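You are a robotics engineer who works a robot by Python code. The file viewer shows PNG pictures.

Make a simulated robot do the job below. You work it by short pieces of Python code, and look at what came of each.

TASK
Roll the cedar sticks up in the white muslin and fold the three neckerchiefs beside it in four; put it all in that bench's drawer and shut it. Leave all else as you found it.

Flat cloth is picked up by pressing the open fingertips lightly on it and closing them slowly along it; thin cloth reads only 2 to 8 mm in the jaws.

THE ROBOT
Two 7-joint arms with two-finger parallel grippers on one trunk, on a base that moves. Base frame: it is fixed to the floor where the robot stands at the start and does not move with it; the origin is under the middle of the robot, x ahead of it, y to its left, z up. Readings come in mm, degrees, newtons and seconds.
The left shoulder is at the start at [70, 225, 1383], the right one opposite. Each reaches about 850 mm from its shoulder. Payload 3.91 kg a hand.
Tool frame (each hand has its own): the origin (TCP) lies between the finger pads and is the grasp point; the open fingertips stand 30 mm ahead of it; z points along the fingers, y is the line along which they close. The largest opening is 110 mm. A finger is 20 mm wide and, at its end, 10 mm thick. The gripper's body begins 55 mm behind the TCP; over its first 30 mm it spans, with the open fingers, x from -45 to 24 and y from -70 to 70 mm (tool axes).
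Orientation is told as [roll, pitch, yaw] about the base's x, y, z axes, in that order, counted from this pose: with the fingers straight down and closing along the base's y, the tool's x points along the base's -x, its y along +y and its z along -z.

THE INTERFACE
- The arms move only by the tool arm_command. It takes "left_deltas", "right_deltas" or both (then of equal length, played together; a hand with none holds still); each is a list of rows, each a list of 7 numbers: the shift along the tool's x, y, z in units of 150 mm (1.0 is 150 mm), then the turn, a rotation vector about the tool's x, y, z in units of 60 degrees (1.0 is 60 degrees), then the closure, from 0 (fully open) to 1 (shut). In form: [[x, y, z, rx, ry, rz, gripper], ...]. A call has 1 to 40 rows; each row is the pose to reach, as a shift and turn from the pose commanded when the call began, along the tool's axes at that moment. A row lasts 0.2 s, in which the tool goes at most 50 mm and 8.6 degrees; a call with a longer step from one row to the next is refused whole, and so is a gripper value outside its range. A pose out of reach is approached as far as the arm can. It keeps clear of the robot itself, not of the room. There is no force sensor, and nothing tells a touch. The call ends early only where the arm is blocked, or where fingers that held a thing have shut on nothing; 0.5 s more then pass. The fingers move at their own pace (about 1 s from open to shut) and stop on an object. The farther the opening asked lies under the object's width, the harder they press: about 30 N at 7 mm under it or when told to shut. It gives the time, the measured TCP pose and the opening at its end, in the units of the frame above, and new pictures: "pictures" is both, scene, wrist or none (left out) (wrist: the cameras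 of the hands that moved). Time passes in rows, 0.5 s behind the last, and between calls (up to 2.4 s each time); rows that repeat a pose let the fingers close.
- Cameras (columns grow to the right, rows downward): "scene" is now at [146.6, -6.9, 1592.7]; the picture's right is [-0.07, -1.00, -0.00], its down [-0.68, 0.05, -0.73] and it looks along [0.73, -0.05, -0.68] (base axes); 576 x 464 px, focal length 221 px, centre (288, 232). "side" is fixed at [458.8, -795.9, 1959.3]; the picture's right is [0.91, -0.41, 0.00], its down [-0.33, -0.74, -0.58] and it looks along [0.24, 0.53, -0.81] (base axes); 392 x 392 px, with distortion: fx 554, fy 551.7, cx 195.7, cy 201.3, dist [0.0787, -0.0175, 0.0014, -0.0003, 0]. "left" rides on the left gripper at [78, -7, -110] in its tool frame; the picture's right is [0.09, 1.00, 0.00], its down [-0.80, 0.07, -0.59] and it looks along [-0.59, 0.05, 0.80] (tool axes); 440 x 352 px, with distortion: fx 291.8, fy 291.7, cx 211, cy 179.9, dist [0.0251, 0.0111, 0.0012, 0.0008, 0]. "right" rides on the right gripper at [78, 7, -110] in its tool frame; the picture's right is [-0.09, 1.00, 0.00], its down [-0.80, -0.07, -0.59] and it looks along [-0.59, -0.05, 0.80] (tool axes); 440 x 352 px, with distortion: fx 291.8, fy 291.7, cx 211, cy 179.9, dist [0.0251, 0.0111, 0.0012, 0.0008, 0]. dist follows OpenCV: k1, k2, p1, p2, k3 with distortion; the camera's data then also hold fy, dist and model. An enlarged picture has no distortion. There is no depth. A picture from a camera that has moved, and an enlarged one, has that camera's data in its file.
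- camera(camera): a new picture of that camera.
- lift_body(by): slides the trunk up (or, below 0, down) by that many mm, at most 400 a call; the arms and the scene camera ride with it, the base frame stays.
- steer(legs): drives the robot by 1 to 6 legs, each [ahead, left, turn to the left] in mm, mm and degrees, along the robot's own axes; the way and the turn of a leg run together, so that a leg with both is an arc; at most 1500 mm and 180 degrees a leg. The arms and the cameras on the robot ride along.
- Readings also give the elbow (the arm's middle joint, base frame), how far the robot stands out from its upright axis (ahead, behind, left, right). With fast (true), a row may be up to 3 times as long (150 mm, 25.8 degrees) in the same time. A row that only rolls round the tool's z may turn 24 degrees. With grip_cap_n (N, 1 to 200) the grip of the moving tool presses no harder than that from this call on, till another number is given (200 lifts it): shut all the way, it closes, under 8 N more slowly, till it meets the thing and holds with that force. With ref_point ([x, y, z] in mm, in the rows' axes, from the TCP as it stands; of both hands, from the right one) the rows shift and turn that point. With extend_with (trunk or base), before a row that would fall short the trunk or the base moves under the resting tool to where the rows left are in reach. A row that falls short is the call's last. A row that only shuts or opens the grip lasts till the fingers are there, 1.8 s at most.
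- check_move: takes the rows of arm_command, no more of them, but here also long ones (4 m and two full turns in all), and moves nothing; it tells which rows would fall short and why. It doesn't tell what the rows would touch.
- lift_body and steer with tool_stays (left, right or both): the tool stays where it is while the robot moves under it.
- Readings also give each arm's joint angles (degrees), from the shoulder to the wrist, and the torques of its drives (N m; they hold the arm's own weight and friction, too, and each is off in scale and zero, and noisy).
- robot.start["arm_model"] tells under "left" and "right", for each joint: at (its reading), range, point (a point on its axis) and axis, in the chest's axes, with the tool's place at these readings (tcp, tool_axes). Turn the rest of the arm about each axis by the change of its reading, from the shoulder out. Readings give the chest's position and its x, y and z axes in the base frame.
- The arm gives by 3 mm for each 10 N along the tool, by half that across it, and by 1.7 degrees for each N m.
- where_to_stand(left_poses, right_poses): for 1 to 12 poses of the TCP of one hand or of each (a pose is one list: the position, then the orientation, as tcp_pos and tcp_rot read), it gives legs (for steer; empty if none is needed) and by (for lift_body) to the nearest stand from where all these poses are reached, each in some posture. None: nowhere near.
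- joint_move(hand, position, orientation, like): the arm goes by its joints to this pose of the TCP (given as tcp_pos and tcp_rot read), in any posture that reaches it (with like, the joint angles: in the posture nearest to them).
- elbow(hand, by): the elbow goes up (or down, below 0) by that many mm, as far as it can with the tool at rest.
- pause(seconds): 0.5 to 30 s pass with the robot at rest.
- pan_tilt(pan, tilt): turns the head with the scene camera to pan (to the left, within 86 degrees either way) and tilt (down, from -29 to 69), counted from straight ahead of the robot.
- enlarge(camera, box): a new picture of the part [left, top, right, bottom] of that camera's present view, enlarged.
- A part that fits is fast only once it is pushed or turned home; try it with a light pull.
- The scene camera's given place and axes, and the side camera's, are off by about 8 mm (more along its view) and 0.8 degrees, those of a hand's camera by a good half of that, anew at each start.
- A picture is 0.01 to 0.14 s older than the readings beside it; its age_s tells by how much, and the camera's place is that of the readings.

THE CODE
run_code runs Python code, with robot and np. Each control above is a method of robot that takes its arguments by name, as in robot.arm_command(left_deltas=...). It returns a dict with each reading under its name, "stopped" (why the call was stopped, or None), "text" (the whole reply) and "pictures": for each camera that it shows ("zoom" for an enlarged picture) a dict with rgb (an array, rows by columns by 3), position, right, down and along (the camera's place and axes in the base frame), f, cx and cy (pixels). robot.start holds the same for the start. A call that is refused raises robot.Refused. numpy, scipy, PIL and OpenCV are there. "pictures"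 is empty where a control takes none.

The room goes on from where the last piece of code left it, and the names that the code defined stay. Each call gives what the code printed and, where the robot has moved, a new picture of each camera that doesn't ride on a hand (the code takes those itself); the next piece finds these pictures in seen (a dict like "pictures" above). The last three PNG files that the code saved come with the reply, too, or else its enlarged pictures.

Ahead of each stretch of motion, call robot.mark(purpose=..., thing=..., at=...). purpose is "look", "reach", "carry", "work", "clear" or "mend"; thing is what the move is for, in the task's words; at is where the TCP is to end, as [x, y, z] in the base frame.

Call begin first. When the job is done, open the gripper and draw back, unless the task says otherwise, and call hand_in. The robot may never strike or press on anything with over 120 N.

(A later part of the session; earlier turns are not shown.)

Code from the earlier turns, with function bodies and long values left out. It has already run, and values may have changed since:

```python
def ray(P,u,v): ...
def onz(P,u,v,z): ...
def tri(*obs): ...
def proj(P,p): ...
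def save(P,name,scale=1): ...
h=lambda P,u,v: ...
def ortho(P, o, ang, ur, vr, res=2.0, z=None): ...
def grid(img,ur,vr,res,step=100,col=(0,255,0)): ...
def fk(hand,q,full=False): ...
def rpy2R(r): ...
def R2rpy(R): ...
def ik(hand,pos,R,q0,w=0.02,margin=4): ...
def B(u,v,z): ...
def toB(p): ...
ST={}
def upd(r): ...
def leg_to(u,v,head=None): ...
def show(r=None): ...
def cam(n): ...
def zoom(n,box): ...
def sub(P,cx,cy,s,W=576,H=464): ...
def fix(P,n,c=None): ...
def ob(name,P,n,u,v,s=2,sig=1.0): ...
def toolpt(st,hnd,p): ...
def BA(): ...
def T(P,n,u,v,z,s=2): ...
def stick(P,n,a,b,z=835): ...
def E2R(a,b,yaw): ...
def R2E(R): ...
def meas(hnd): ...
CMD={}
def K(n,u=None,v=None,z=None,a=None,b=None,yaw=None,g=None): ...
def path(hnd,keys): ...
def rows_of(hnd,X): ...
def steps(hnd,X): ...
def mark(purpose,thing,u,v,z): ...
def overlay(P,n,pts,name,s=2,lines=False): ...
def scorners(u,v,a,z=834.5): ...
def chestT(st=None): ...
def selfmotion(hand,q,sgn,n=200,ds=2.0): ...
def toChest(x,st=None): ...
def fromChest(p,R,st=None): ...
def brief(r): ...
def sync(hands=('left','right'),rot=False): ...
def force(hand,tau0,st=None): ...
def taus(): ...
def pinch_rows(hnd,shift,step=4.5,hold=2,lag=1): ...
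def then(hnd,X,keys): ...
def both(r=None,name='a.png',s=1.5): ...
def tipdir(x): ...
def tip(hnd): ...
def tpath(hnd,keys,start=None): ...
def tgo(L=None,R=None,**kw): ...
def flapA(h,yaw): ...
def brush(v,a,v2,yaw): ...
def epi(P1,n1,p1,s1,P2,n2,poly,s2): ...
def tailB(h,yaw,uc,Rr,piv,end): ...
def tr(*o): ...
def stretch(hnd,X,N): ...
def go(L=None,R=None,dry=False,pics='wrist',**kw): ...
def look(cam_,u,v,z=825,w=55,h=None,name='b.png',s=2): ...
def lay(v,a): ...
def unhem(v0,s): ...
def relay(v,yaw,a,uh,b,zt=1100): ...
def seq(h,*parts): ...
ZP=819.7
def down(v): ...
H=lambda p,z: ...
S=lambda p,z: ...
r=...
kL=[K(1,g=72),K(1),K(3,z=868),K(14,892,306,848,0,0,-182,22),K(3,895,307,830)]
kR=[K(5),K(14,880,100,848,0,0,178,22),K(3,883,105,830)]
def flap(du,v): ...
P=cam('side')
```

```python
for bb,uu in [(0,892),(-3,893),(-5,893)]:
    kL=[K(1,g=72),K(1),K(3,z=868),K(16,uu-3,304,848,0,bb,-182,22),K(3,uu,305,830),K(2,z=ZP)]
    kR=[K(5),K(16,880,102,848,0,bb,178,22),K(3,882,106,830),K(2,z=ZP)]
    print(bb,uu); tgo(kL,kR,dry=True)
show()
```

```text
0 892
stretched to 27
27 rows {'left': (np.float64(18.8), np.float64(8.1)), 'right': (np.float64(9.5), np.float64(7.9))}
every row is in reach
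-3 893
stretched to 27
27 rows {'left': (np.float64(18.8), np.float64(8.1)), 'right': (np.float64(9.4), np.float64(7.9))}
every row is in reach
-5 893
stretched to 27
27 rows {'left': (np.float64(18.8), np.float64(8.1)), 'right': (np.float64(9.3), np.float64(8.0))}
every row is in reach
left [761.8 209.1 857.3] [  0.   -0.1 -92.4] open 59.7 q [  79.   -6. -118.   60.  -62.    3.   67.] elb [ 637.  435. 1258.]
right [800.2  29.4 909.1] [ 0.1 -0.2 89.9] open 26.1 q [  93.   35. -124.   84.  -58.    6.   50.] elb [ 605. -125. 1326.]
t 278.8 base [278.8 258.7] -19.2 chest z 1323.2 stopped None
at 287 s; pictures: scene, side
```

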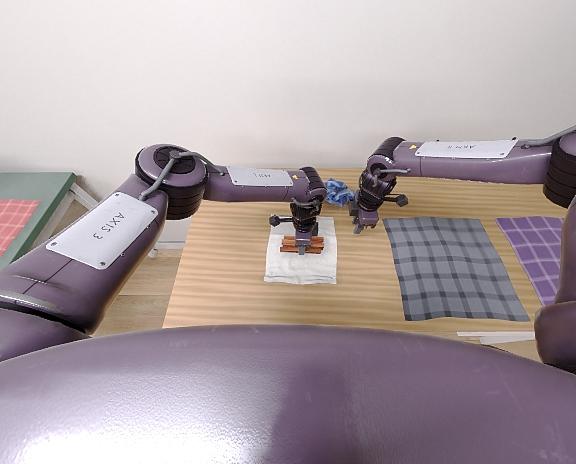

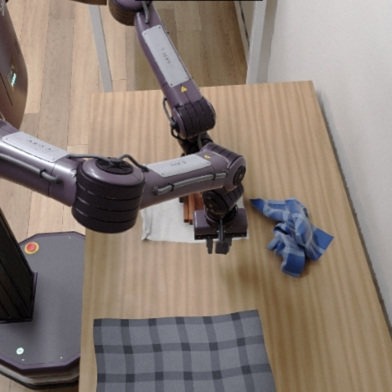

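```python
kL=[K(1,g=72),K(1),K(3,z=870),K(17,889,304,848,0,-2,-182,22),K(3,892,305,830)]
kR=[K(5),K(17,880,102,848,0,-2,178,22),K(3,882,106,830)]
mark('reach','white muslin',892,305,860)
r=tgo(kL,kR); both(r,'a.png',2); show()
PL=r['pictures']['left']; PR=r['pictures']['right']
Z=look('scene',800,209,825,60,name='b.png')
```

```text
left at [889.9 305.1 859.6  -0.1  -1.9 178.1] err [ -1.    0.1  -0.4  -0.1   0.1 360.1] open 22.8 q [  78  -10 -132   30  -56   25  -40]
right at [881.2 106.  860.8  -0.4  -2.1 177.9] err [ 0.3  0.   0.8 -0.4 -0.1 -0.1] open 23.1 q [  83   11 -125   50  -55   14  -41]
left [889.9 305.1 859.6] [  0.    1.9 178.1] open 22.8 q [  78.  -10. -132.   30.  -56.   25.  -40.] elb [ 633.  419. 1249.]
right [881.2 106.  860.8] [  0.3   2.1 177.9] open 23.1 q [  83.   11. -125.   50.  -55.   14.  -41.] elb [ 643.   -8. 1273.]
t 293.3 base [278.8 258.7] -19.2 chest z 1322.4 stopped None
at 293 s; pictures: scene, side, a.png, b.png
```

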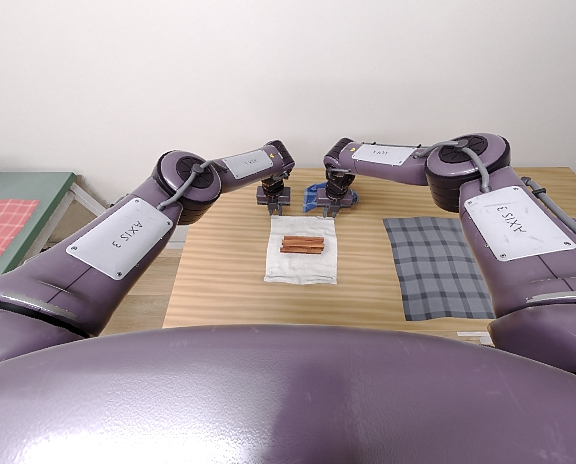

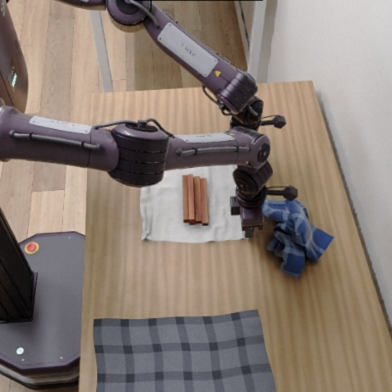

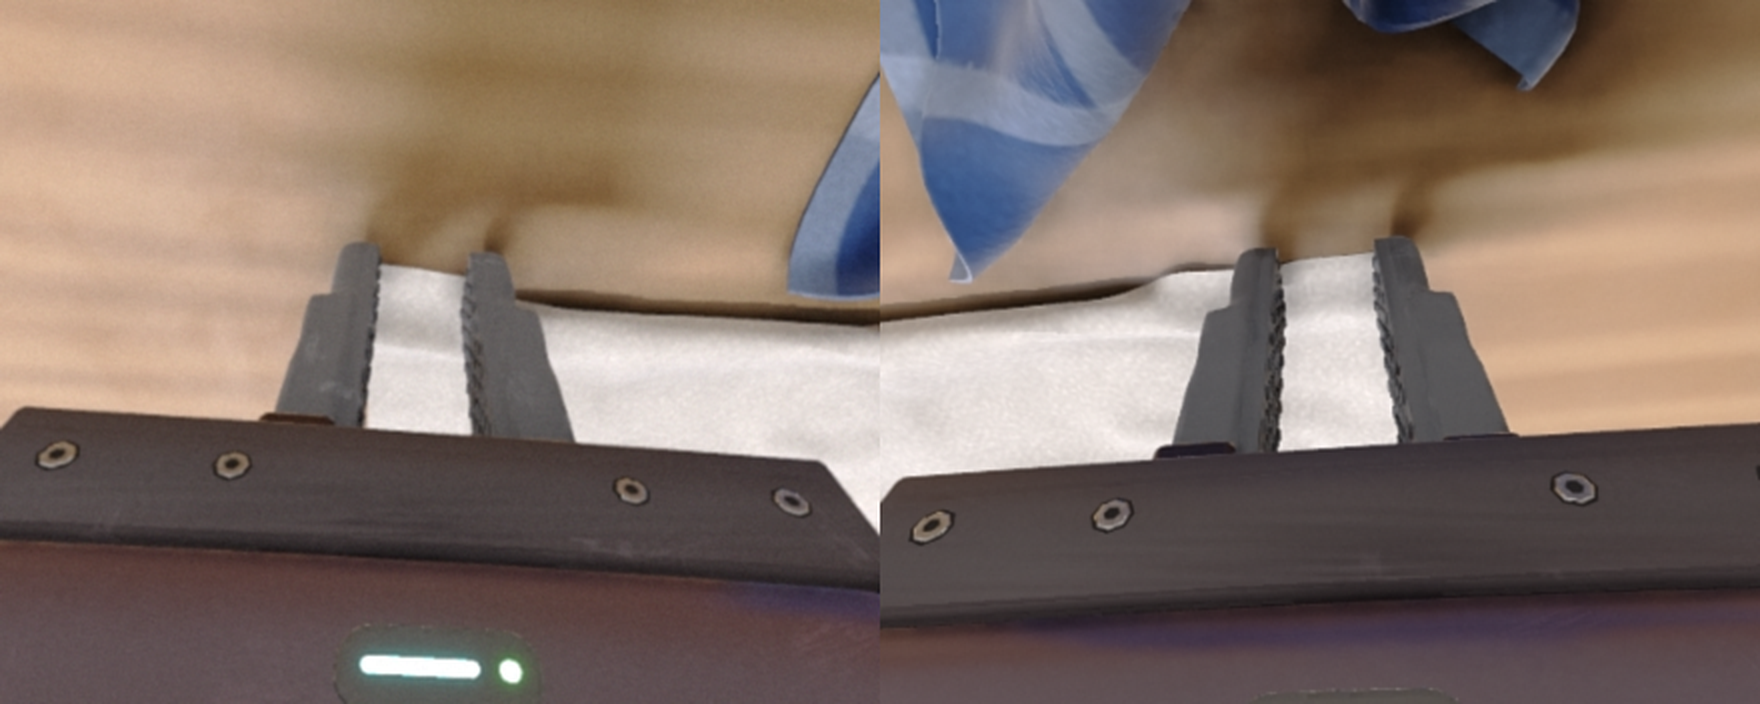

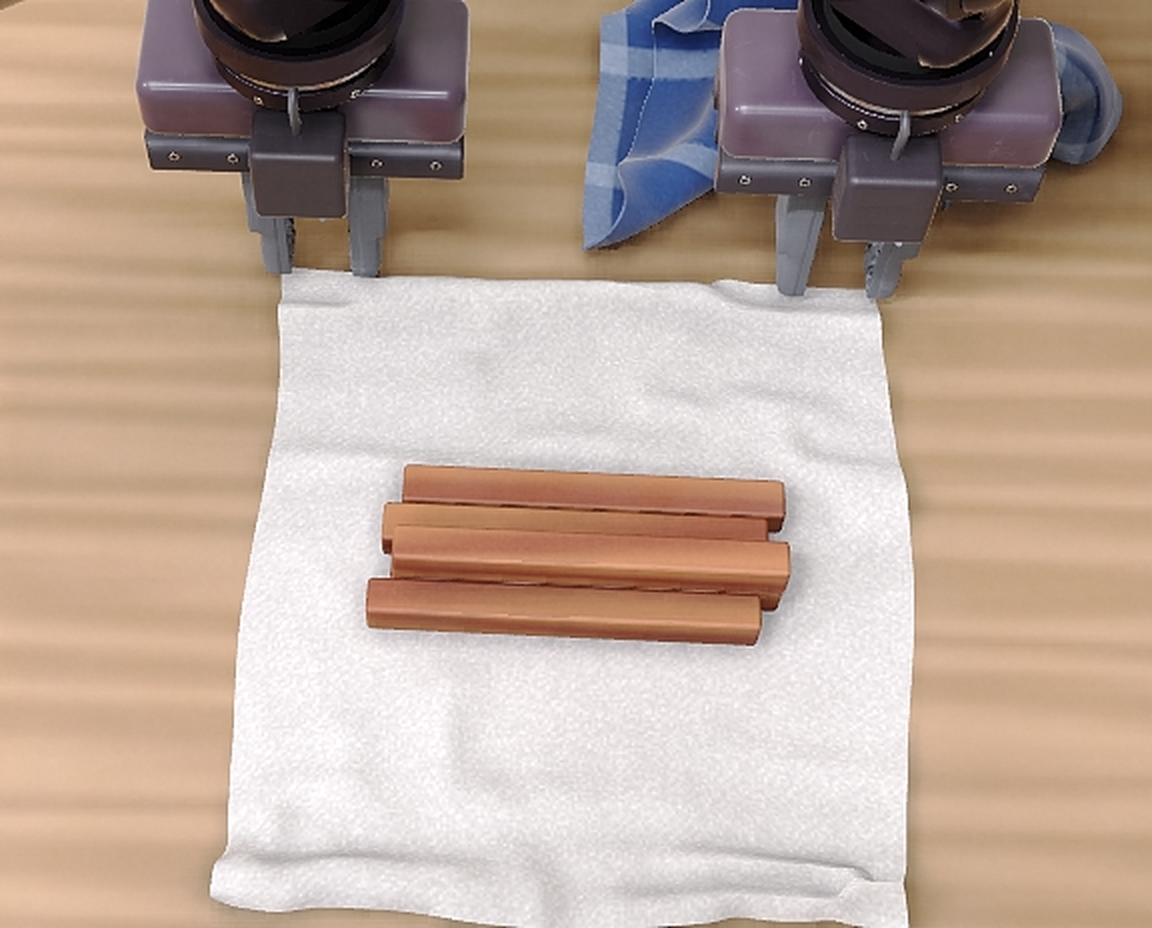

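```python
print(T(PL,'left',420,270,822),T(PL,'left',560,306,822),T(PR,'right',450,258,822),T(PR,'right',320,268,822))
for p in [(283,270),(876,290),(600,280),(212,880),(908,880),(403,465),(785,483),(367,628),(757,645),(393,530),(790,545)]:
    print(p,T(Z,'scene',*p,821),T(Z,'scene',*p,835))
XL=seq('left',('t',[K(2,892,305,ZP),K(1)]),('p',(0,-8)),('t',flap(4,297)))
XR=seq('right',('t',[K(2,882,106,ZP),K(1)]),('p',(0,8)),('t',flap(-4,114)))
go(XL,XR,dry=True)
```

```text
[890.2 304.9 822. ] [880.7 262.7 822. ] [884.2 104.4 822. ] [885.7 140.  822. ]
(283, 270) [891.5 323.6 821. ] [881.6 322.1 835. ]
(876, 290) [884.   88.3 821. ] [874.3  91.7 835. ]
(600, 280) [887.8 197.4 821. ] [878.  198.5 835. ]
(212, 880) [640.1 335.  821. ] [635.3 333.3 835. ]
(908, 880) [642.6 100.2 821. ] [637.8 103.3 835. ]
(403, 465) [802.3 273.9 821. ] [794.3 273.4 835. ]
(785, 483) [795.9 130.6 821. ] [788.  133.1 835. ]
(367, 628) [734.4 285.4 821. ] [727.8 284.7 835. ]
(757, 645) [729.1 145.4 821. ] [722.6 147.6 835. ]
(393, 530) [774.5 277.  821. ] [767.  276.5 835. ]
(790, 545) [769.7 130.7 821. ] [762.3 133.1 835. ]
28 rows {'left': (np.float64(20.2), np.float64(5.1)), 'right': (np.float64(20.0), np.float64(5.1))}
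every row is in reach
at 293 s; pictures: scene, side
```

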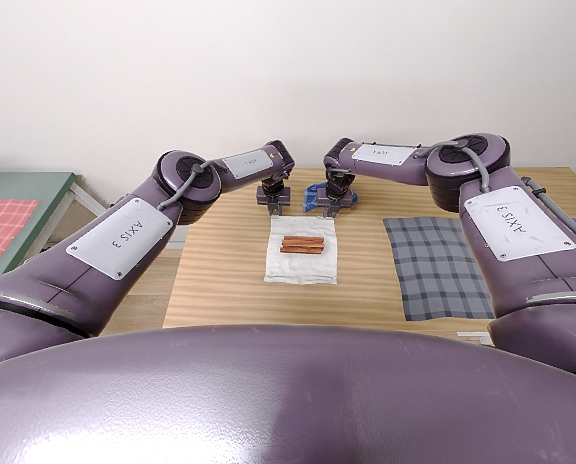

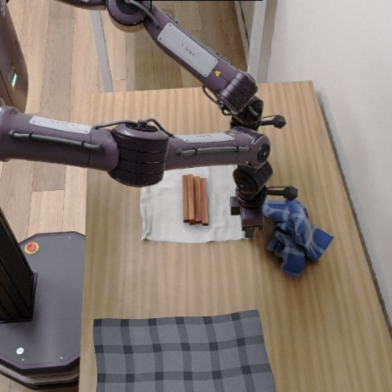

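```python
XL=seq('left',('t',[K(2,889,305,ZP),K(1)]),('p',(0,-8)))
XR=seq('right',('t',[K(2,882,106,ZP),K(1)]),('p',(0,8)))
mark('reach','white muslin',889,297,850)
r=go(XL,XR,pics='none')
print(ST['left_opening'],ST['right_opening'])
if min(ST['left_opening'],ST['right_opening'])>0.9:
    mark('work','white muslin',708,297,853)
    r=tgo(flap(2,297),flap(-4,114)); both(r,'a.png',2)
show()
Z=look('scene',760,209,825,60,name='b.png')
Z2=look('side',760,209,825,70,name='c.png')
```

```text
left at [888.  298.3 851.4  -0.1  -1.9 178.2] err [  0.1   1.3   1.7  -0.1   0.1 360.2] open 2.0 q [  76  -12 -134   25  -55   27  -40]
right at [880.6 113.8 851.5  -0.2  -1.8 177.9] err [-0.3 -0.2  1.8 -0.2  0.2 -0.1] open 1.7 q [  81    9 -125   47  -54   15  -41]
2.0 1.7
left at [705.5 298.3 854.2  -0.2 -55.2 177.7] err [ -2.9   1.3   1.   -0.2  -0.2 359.7] open 2.0 q [  75    2 -137   98  -53  -76    8]
right at [701.7 114.5 853.7  -0.1 -55.3 178.2] err [-0.7  0.5  0.5 -0.1 -0.3  0.2] open 2.0 q [  66   31 -148  105   60  -68  -96]
left [705.5 298.3 854.2] [ -2.9  55.1 176.3] open 2.0 q [  75.    2. -137.   98.  -53.  -76.    8.] elb [ 634.  482. 1231.]
right [701.7 114.5 853.7] [ -2.5  55.3 176.9] open 2.0 q [  66.   31. -148.  105.   60.  -68.  -96.] elb [ 584. -110. 1200.]
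t 300.2 base [278.8 258.7] -19.2 chest z 1322.8 stopped None
at 302 s; pictures: scene, side, a.png, b.png, c.png
```

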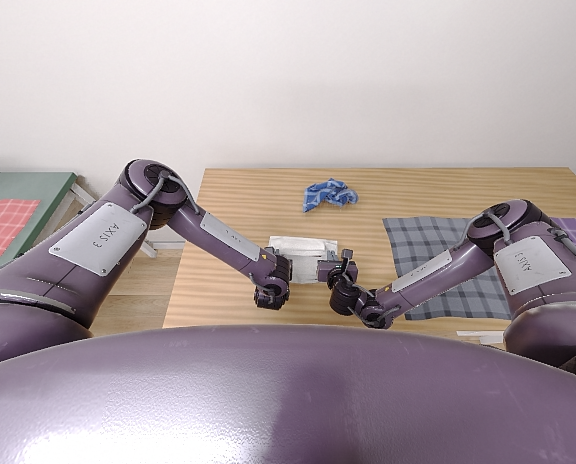

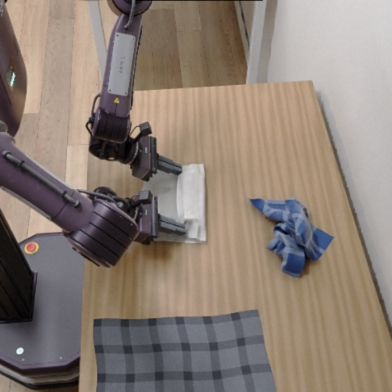

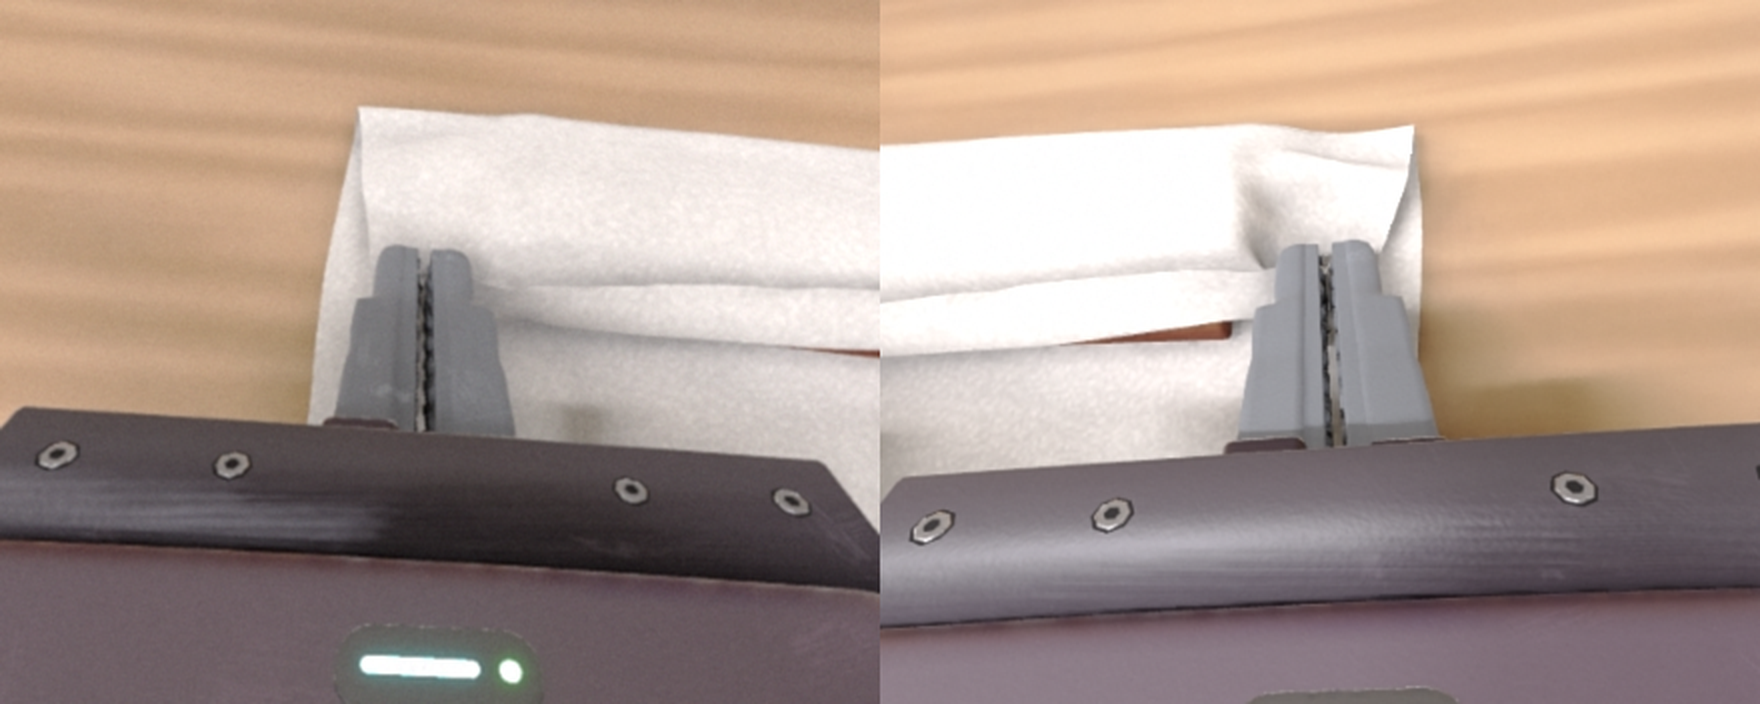

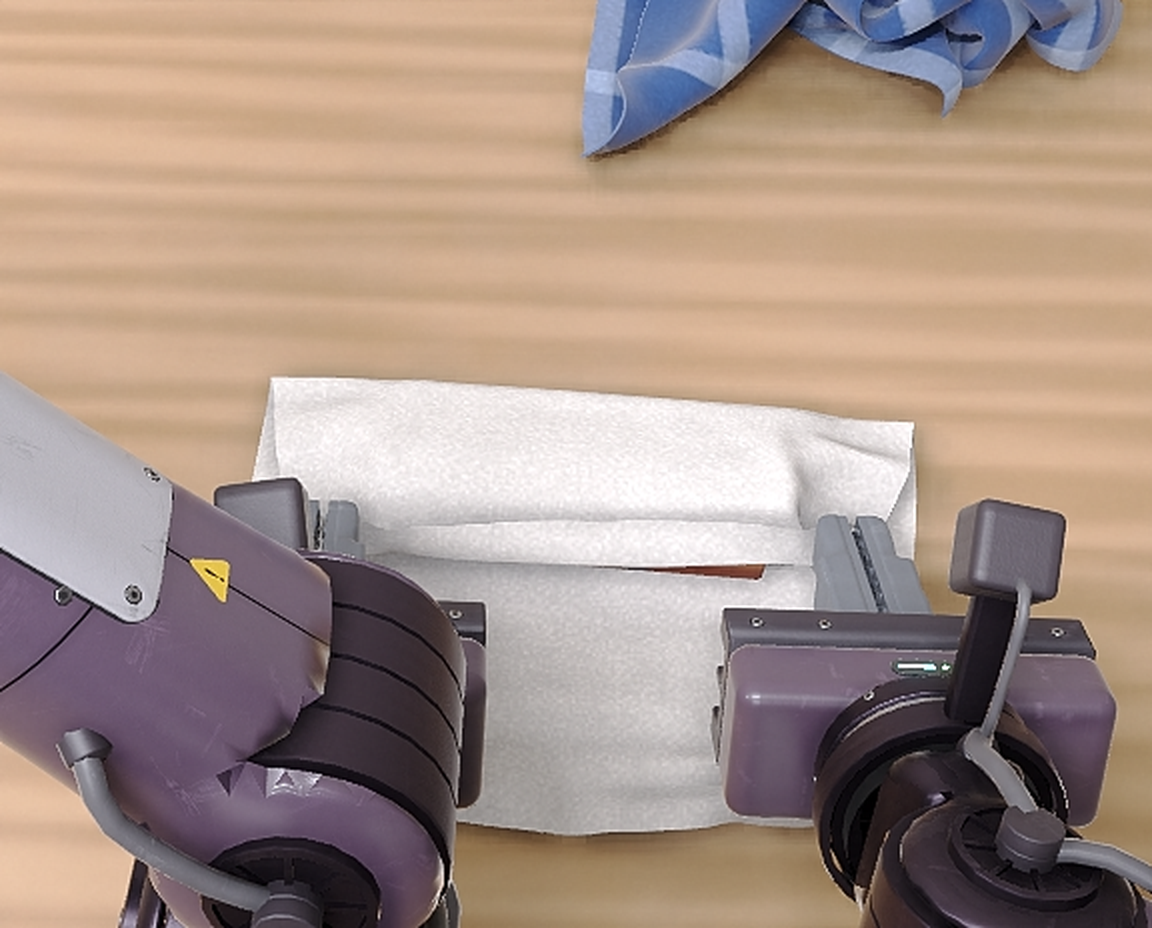

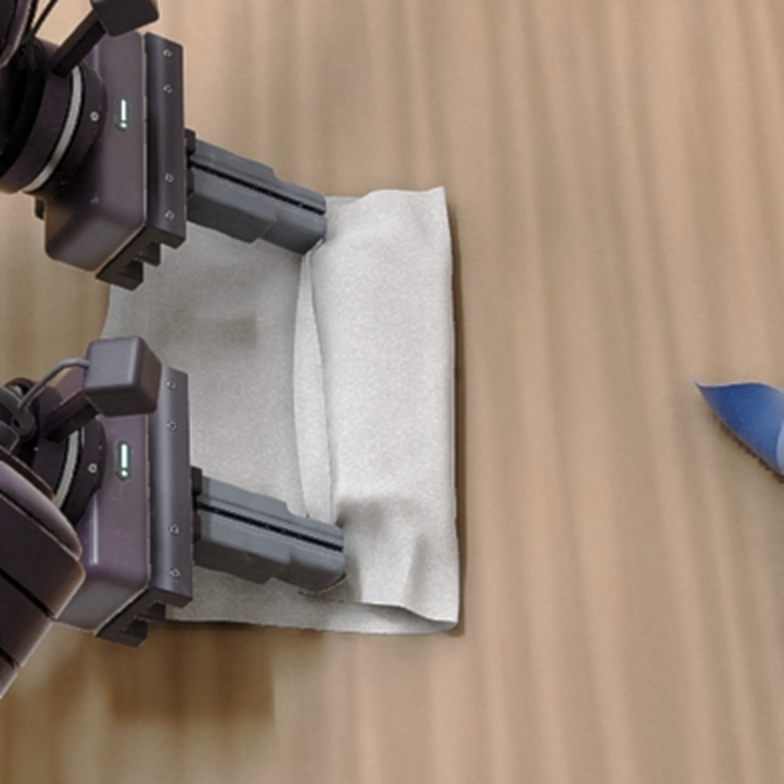

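```python
print(tr((Z,'scene',272,378,2),(Z2,'side',443,186,2)), tr((Z,'scene',914,422,2),(Z2,'side',458,622,2)))
print('stick corner',T(Z,'scene',762,578,821))
for p in [(600,388),(600,520),(600,566),(570,835),(460,823),(810,827)]: print(p,[T(Z,'scene',*p,z) for z in (821,835,845)])
for p in [(455,400),(322,400),(294,400)]: print(p,[T(Z2,'side',*p,z) for z in (821,835,845)])
```

```text
(array([791.7, 321.4, 833.3]), array([0.3, 0.3])) (array([778.6,  85.3, 828.1]), array([0., 0.]))
stick corner [718.7 144.2 821. ]
(600, 388) [array([795.9, 199.7, 821. ]), array([788. , 200.7, 835. ]), array([782.2, 201.5, 845. ])]
(600, 520) [array([741. , 201.1, 821. ]), array([734.2, 202.2, 835. ]), array([729.3, 202.9, 845. ])]
(600, 566) [array([722.8, 201.6, 821. ]), array([716.3, 202.7, 835. ]), array([711.7, 203.4, 845. ])]
(570, 835) [array([624.5, 214.3, 821. ]), array([620., 215., 835.]), array([616.8, 215.6, 845. ])]
(460, 823) [array([628.2, 250.9, 821. ]), array([623.6, 251. , 835. ]), array([620.3, 251. , 845. ])]
(810, 827) [array([628.1, 134.2, 821. ]), array([623.5, 136.6, 835. ]), array([620.2, 138.3, 845. ])]
(455, 400) [array([787.7, 206.4, 821. ]), array([786.6, 196.5, 835. ]), array([785.8, 189.5, 845. ])]
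(322, 400) [array([727.7, 210.7, 821. ]), array([727.3, 200.8, 835. ]), array([727. , 193.7, 845. ])]
(294, 400) [array([715. , 211.6, 821. ]), array([714.8, 201.7, 835. ]), array([714.7, 194.6, 845. ])]
at 302 s; pictures: none, as the robot has not moved
```

```python
def tail(du,v,b0,b1):
    bs=np.linspace(b0,b1,8)
    return [K(3,650+du,v,862,0,bs[1]),K(3,680+du,v,895,0,bs[2]),K(3,720+du,v,906,0,bs[3]),K(3,755+du,v,898,0,bs[4]),K(3,778+du,v,876,0,bs[5]),K(2,786+du,v,856,0,bs[6]),K(2,789+du,v,842,0,bs[7])]
for b0,b1 in [(-25,25),(-35,30),(-45,35)]:
    XL=seq('left',('t',[K(2,g=14),K(3,715,298,849),K(5,670,306,858,0,(b0-55)/2,-182,22),K(5,636,312,828,0,b0)]),('t',tail(3,303,b0,b1)))
    XR=seq('right',('t',[K(2,g=14),K(3,710,114,849),K(5,666,117,858,0,(b0-55)/2,178,22),K(5,632,120,828,0,b0)]),('t',tail(-4,128,b0,b1)))
    print(b0,b1); go(XL,XR,dry=True)
```

```text
-25 25
34 rows {'left': (np.float64(17.1), np.float64(4.5)), 'right': (np.float64(17.1), np.float64(4.5))}
left hand would fall short: row 34 (row 34: joint 3 at its end (1 is at the shoulder); short by 7.0 mm and 3.0 degrees; the last pose is in reach with the trunk moved by -50.0 mm; with extend_with the robot looks for a place from which the rows are in reach)
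-35 30
34 rows {'left': (np.float64(17.6), np.float64(5.8)), 'right': (np.float64(17.5), np.float64(5.8))}
left hand would fall short: row 33, 34 (row 33: joint 3 at its end (1 is at the shoulder); short by 8.0 mm and 4.0 degrees; the last pose is in reach with the trunk moved by -50.0 mm; with extend_with the robot looks for a place from which the rows are in reach)
-45 35
34 rows {'left': (np.float64(18.1), np.float64(7.1)), 'right': (np.float64(18.0), np.float64(7.1))}
left hand would fall short: row 33, 34 (row 33: joint 3 at its end (1 is at the shoulder); short by 14.0 mm and 8.0 degrees; the last pose is in reach with the trunk moved by -50.0 mm; with extend_with the robot looks for a place from which the rows are in reach)
at 304 s; pictures: scene, side
```

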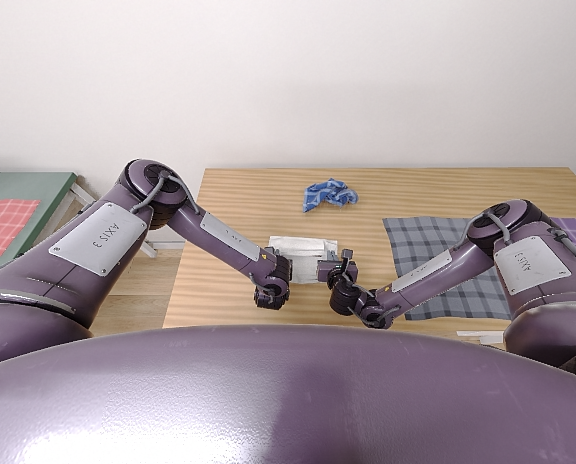

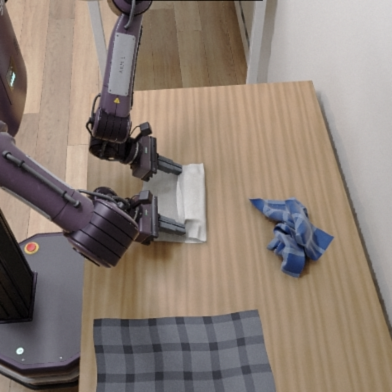

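```python
for b0,b1,dz in [(-40,30,45),(-45,35,60),(-35,30,45)]:
    XL=seq('left',('t',[K(2,g=14),K(3,715,298,849),K(5,670,306,858,0,(b0-55)/2,-182,22),K(5,636,312,828,0,b0)]),('t',tail(3,303,b0,b1)))
    XR=seq('right',('t',[K(2,g=14),K(3,710,114,849),K(5,666,117,858,0,(b0-55)/2,178,22),K(5,632,120,828,0,b0)]),('t',tail(-4,128,b0,b1)))
    for X in (XL,XR): X[:,2]+=dz*np.clip(np.arange(len(X))/8,0,1)
    print(b0,b1,dz); go(XL,XR,dry=True)
print([ (j['range']) for j in robot.start['arm_model']['left']['joints']] if 'joints' in robot.start['arm_model']['left'] else robot.start['arm_model']['left'])
```

```text
-40 30 45
34 rows {'left': (np.float64(17.8), np.float64(6.3)), 'right': (np.float64(17.7), np.float64(6.3))}
left hand would fall short: row 30, 31, 32, 33, 34 (row 30: the arm would meet the robot's body; short by 12.0 mm and 4.0 degrees; another posture of the arm reaches the last pose; with extend_with the robot looks for a place from which the rows are in reach)
right hand would fall short: row 28, 29, 30, 31, 32, 33, 34 (row 28: joint 6 at its end (1 is at the shoulder); short by 7.0 mm and 2.0 degrees; another posture of the arm reaches the last pose; with extend_with the robot looks for a place from which the rows are in reach)
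-45 35 60
34 rows {'left': (np.float64(18.1), np.float64(7.1)), 'right': (np.float64(18.0), np.float64(7.1))}
left hand would fall short: row 27, 28, 29, 30, 31, 32, 33, 34 (row 27: joint 6 at its end (1 is at the shoulder); short by 4.0 mm and 1.0 degrees; another posture of the arm reaches the last pose; with extend_with the robot looks for a place from which the rows are in reach)
right hand would fall short: row 27, 28, 29, 30, 31, 32, 33, 34 (row 27: joint 6 at its end (1 is at the shoulder); short by 13.0 mm and 4.0 degrees; the last pose is in reach with the trunk moved by 50.0 mm; with extend_with the robot looks for a place from which the rows are in reach)
-35 30 45
34 rows {'left': (np.float64(17.6), np.float64(5.8)), 'right': (np.float64(17.5), np.float64(5.8))}
left hand would fall short: row 28, 29, 30, 31, 32, 33, 34 (row 28: the arm would meet the robot's body; short by 9.0 mm and 2.0 degrees; another posture of the arm reaches the last pose; with extend_with the robot looks for a place from which the rows are in reach)
right hand would fall short: row 27, 28, 29, 30, 31, 32, 33, 34 (row 27: joint 6 at its end (1 is at the shoulder); short by 9.0 mm and 2.0 degrees; another posture of the arm reaches the last pose; with extend_with the robot looks for a place from which the rows are in reach)
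{'at': [14.75, -3.58, 6.77, 83.31, -35.1, -99.04, 29.12], 'range': [[-66.0, 170.0], [-23.0, 147.0], [-147.0, 147.0], [2.0, 144.0], [-84.0, 84.0], [-115.0, 115.0], [-172.0, 172.0]], 'point': [[64.7, 155.9, 0.3], [64.7, 225.9, 0.3], [87.9, 220.2, -86.5], [161.2, 209.3, -284.0], [444.8, 239.0, -265.2], [509.4, 203.0, -252.9], [509.8, 203.0, -307.9]], 'axis': [[0.0, -1.0, 0.0006], [0.9661, 0.0002, 0.2583], [-0.2578, 0.0631, 0.9641], [0.0979, -0.991, 0.0911], [-0.144, 0.0764, 0.9866], [-0.4861, -0.8739, -0.0032], [-0.0068, 0.0001, 1.0]], 'slides': [False, False, False, False, False, False, False], 'tcp': [510.7, 203.0, -442.9], 'tool_axes': [[-1.0, -0.0006, -0.0068], [-0.0006, 1.0, -0.0001], [0.0068, -0.0001, -1.0]]}
at 305 s; pictures: scene, side
```

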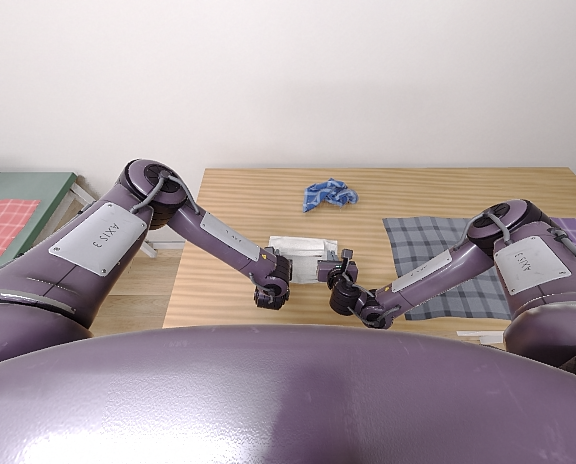

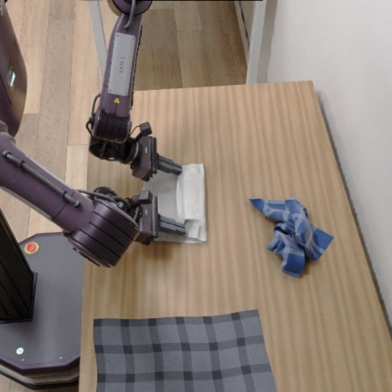

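```python
b0=-35
mark('reach','white muslin',620,312,858)
r=tgo([K(2,g=14),K(1),K(3,715,298,849),K(5,670,306,856,0,-45,-182,22),K(4,636,312,836,0,b0)],[K(2,g=14),K(1),K(3,710,114,849),K(5,666,117,856,0,-45,178,22),K(4,632,120,836,0,b0)])
both(r,'a.png',2); show()
PL=r['pictures']['left']; PR=r['pictures']['right']
Z=look('scene',710,209,825,60,name='b.png')
Z2=look('side',710,209,825,70,name='c.png')
```

```text
left at [618.4 311.9 859.5   0.1 -35.  177.8] err [ -0.3  -0.1  -1.1   0.1  -0.  359.8] open 21.1 q [  68   17 -121  112  -65  -69    3]
right at [614.8 120.1 860.8  -0.4 -34.8 177.9] err [-0.   0.1  0.2 -0.4  0.2 -0.1] open 22.1 q [  44   52 -115  123   28  -68 -100]
left [618.4 311.9 859.5] [ -1.7  35.  177.2] open 21.1 q [  68.   17. -121.  112.  -65.  -69.    3.] elb [ 614.  556. 1202.]
right [614.8 120.1 860.8] [ -0.9  34.8 177.8] open 22.1 q [  44.   52. -115.  123.   28.  -68. -100.] elb [ 483. -193. 1176.]
t 311.3 base [278.8 258.7] -19.2 chest z 1322.3 stopped None
at 311 s; pictures: scene, side, a.png, b.png, c.png
```

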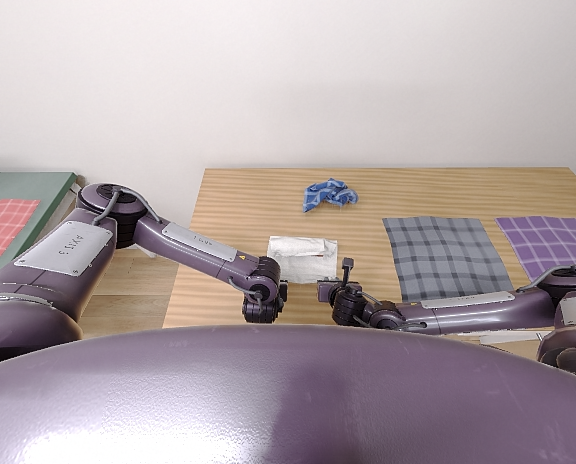

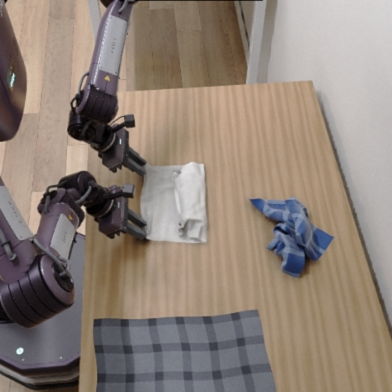

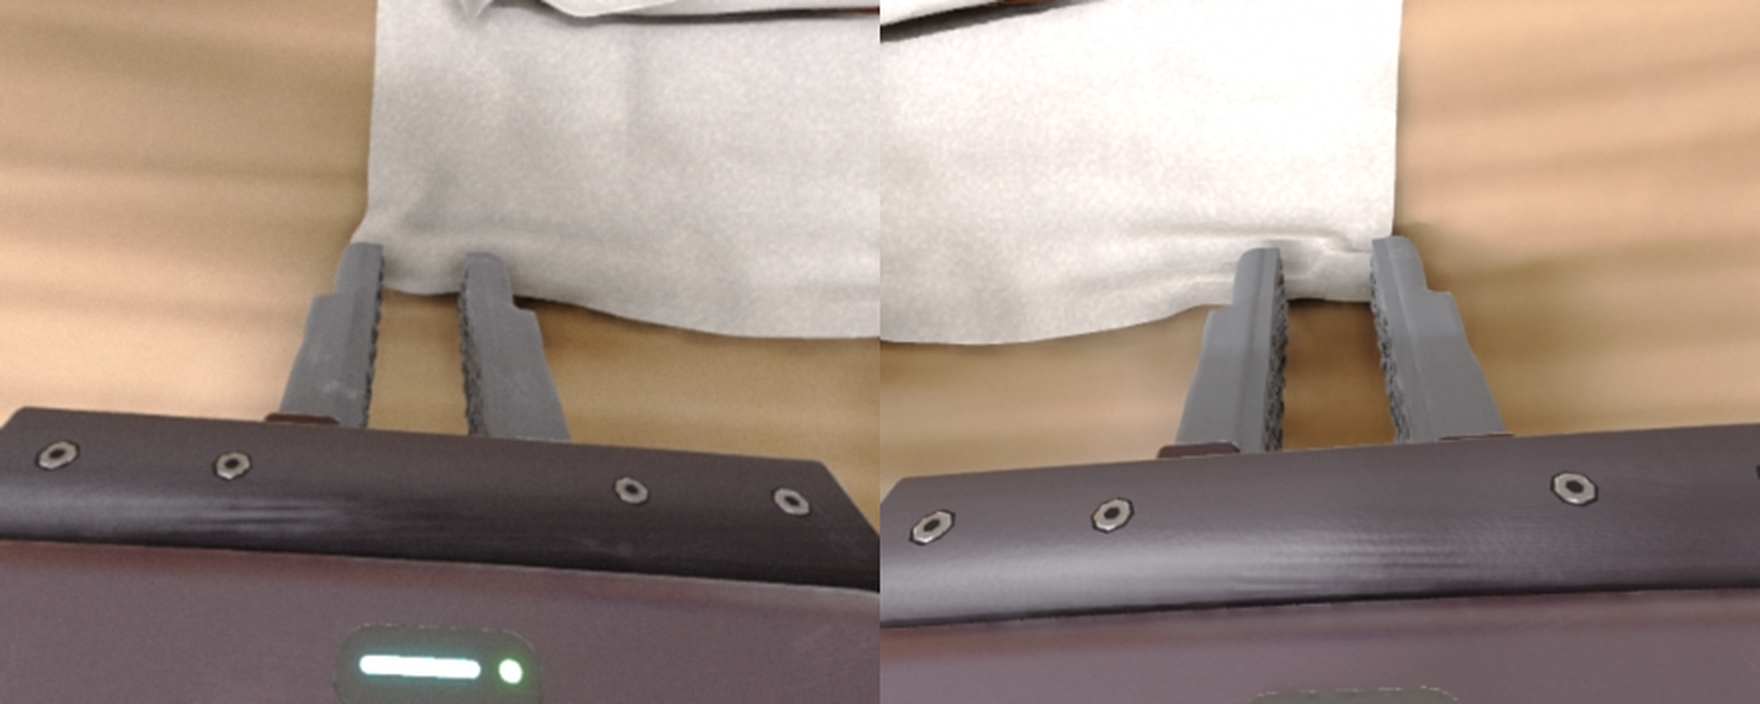

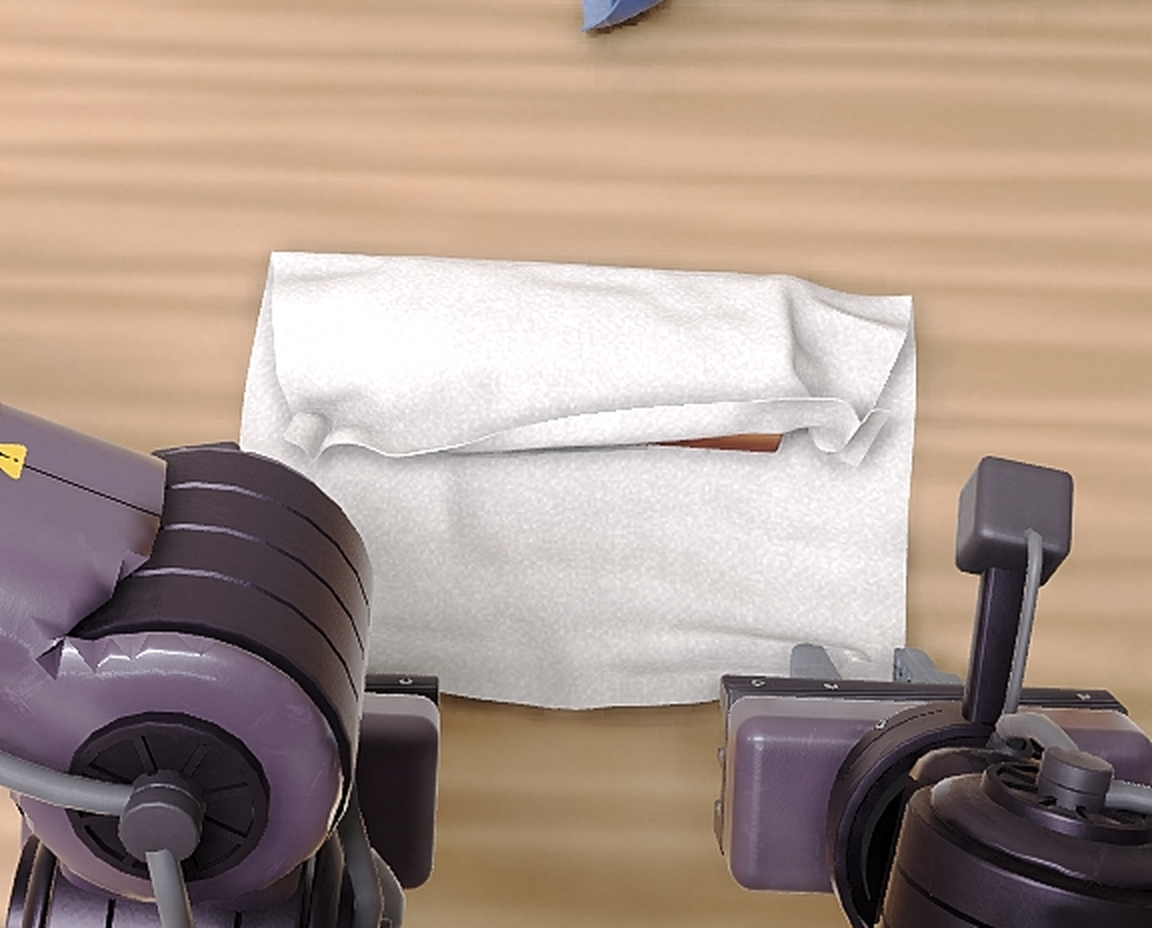

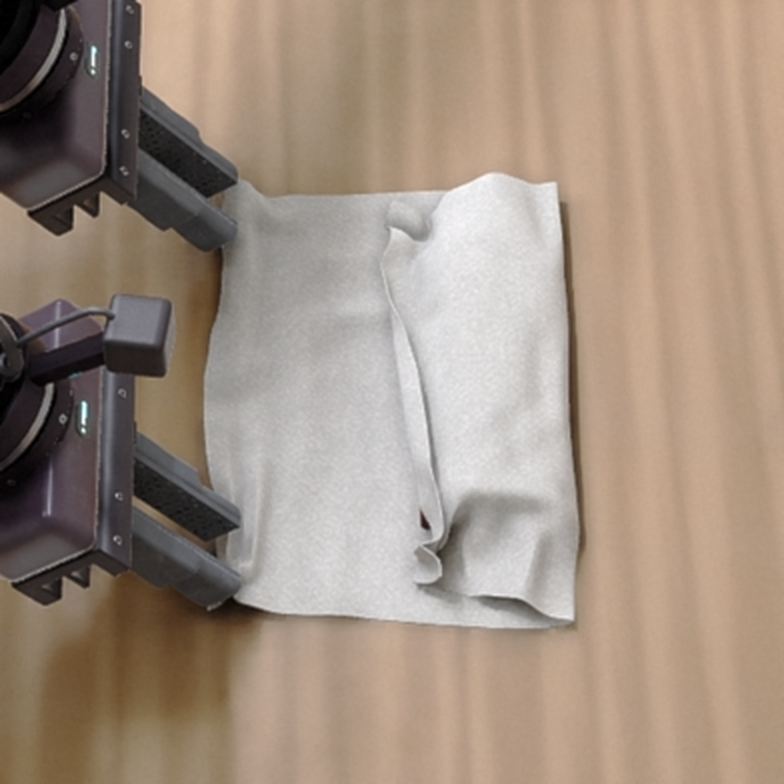

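```python
print('stick',T(Z,'scene',778,450,821))
print('far',tr((Z,'scene',272,252,2),(Z2,'side',557,183,2)), tr((Z,'scene',913,296,2),(Z2,'side',574,622,2)))
print('near L',[T(PL,'left',420,292,z) for z in (821,825)],T(PL,'left',352,243,823),T(PL,'left',800,338,821))
print('near R',[T(PR,'right',450,298,z) for z in (821,825)],T(PR,'right',513,236,823),T(PR,'right',80,343,821))
def tail(du,v,b0,b1):
    bs=np.linspace(b0,b1,8)
    return [K(3,655+du,v,860,0,bs[1]),K(3,685+du,v,892,0,bs[2]),K(3,720+du,v,903,0,bs[3]),K(3,753+du,v,894,0,bs[4]),K(3,775+du,v,872,0,bs[5]),K(2,783+du,v,853,0,bs[6]),K(2,786+du,v,840,0,bs[7])]
for b1 in (10,18):
    XL=seq('left',('t',[K(2,644,314,825.3),K(1)]),('p',(0,-8)),('t',tail(4,304,b0,b1)))
    XR=seq('right',('t',[K(2,638,120,825.3),K(1)]),('p',(0,8)),('t',tail(-4,127,b0,b1)))
    go(XL,XR,dry=True)
```

```text
stick [719.7 138.3 821. ]
far (array([793. , 321.4, 831.2]), array([0.4, 0.4])) (array([780.7,  84.7, 824.4]), array([0.2, 0.2]))
near L [array([633.9, 311.7, 821. ]), array([633.5, 311.7, 825. ])] [647.2 332.3 823. ] [624.8 197.  821. ]
near R [array([628.8, 119.7, 821. ]), array([628.5, 119.6, 825. ])] [643.9 100.4 823. ] [627.3 230.6 821. ]
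29 rows {'left': (np.float64(16.8), np.float64(4.0)), 'right': (np.float64(16.9), np.float64(4.0))}
every row is in reach
29 rows {'left': (np.float64(17.0), np.float64(4.7)), 'right': (np.float64(17.1), np.float64(4.7))}
every row is in reach
at 311 s; pictures: scene, side
```

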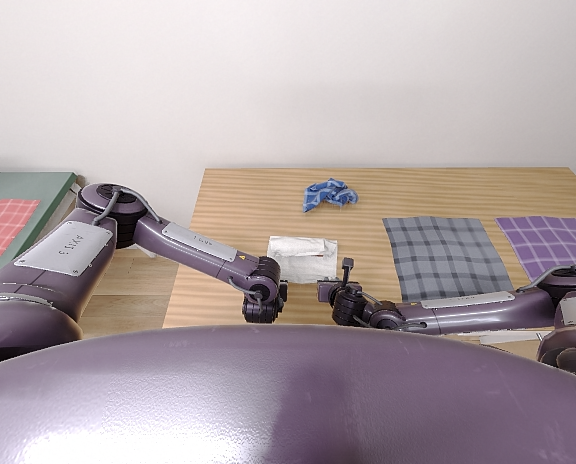

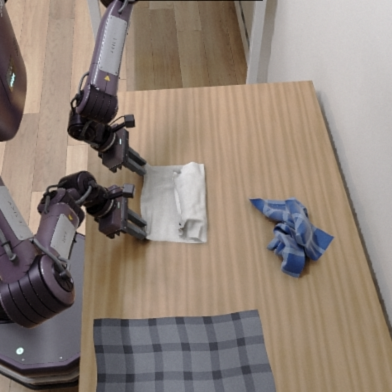

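```python
t0=taus()
mark('reach','white muslin',629,314,850)
r=tgo([K(2,646,314,825.2),K(1)],[K(2,641,120,825.2),K(1)],pics='none')
F={h:force(h,t0[h]) for h in t0}; print(F)
zl={h:meas(h)[2]-CMD[h][2] for h in t0}; print(zl)
both(None,'a.png',2)
```

```text
left at [627.8 313.8 851.1  -0.1 -35.1 177.6] err [ -1.   -0.2   1.3  -0.1  -0.1 359.6] open 21.1 q [  70   16 -125  110  -58  -66   -1]
right at [623.1 120.3 851.6  -0.6 -35.  177.8] err [-0.7  0.3  1.8 -0.6 -0.  -0.2] open 22.1 q [  42   52 -111  120   24  -67  -98]
{'left': array([-1.9, -0.6,  4.4]), 'right': array([ 0. , -0.7,  2.2])}
{'left': np.float64(1.3254386713301756), 'right': np.float64(1.8254386713301756)}
at 312 s; pictures: scene, side, a.png
```

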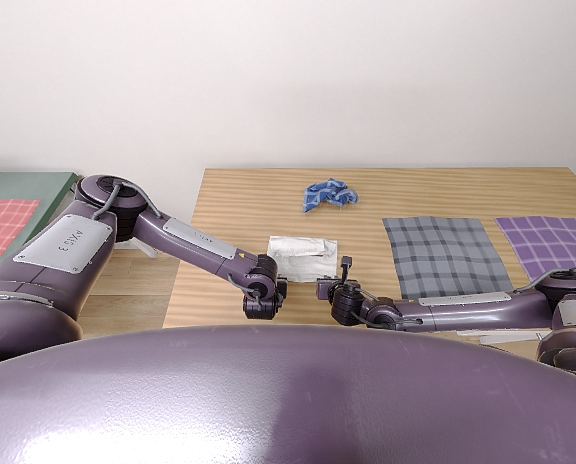

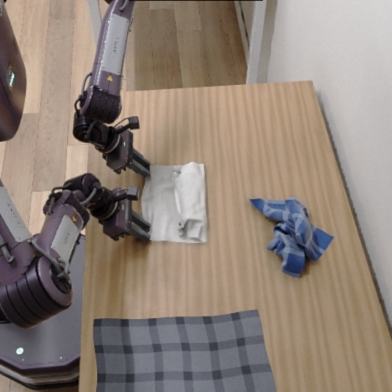

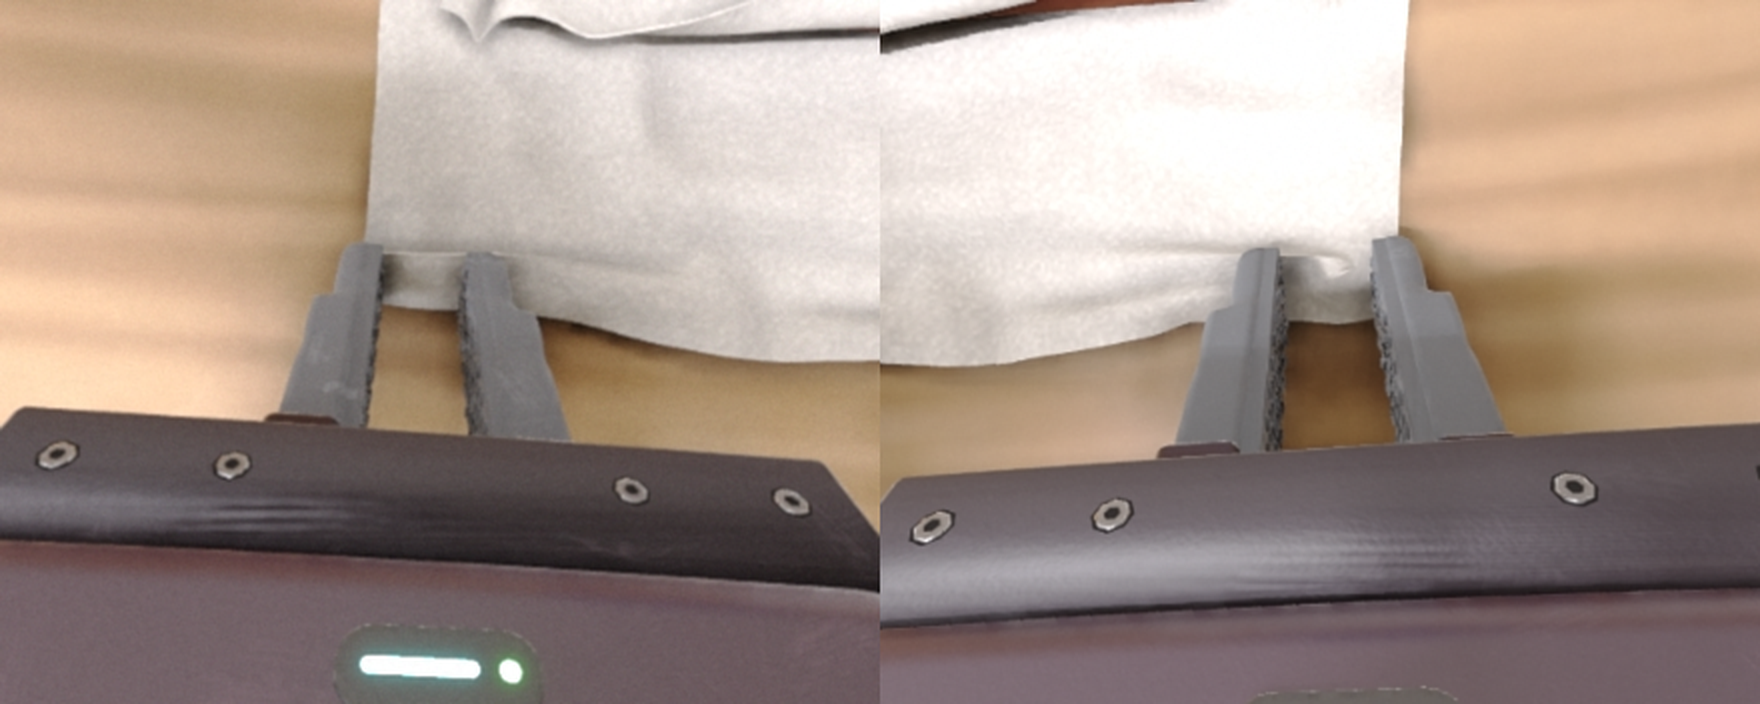

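```python
r=go(seq('left',('p',(0,-8))),seq('right',('p',(0,8))),pics='none')
print(ST['left_opening'],ST['right_opening'])
if min(ST['left_opening'],ST['right_opening'])>0.9:
    mark('work','white muslin',799,304,869)
    r=tgo(tail(4,304,b0,18),tail(-4,127,b0,18)); both(r,'a.png',2)
show()
Z=look('scene',760,209,825,60,name='b.png')
Z2=look('side',760,209,825,70,name='c.png')
```

```text
left at [627.6 308.4 850.4   0.4 -35.2 178.2] err [ -1.2   2.4   0.6   0.4  -0.2 360.2] open 0.0 q [  69   15 -123  109  -61  -67    0]
right at [623.7 128.8 851.5   0.1 -35.2 178.1] err [-0.1  0.8  1.7  0.1 -0.2  0.1] open 1.7 q [  42   51 -111  120   25  -67  -98]
0.0 1.7
left [627.6 308.4 850.4] [ -1.8  35.2 177.5] open 0.0 q [  69.   15. -123.  109.  -61.  -67.    0.] elb [ 618.  548. 1206.]
right [623.7 128.8 851.5] [ -1.5  35.2 177.6] open 1.7 q [  42.   51. -111.  120.   25.  -67.  -98.] elb [ 483. -186. 1167.]
t 313.5 base [278.8 258.8] -19.2 chest z 1322.4 stopped None
at 314 s; pictures: scene, side, b.png, c.png
```

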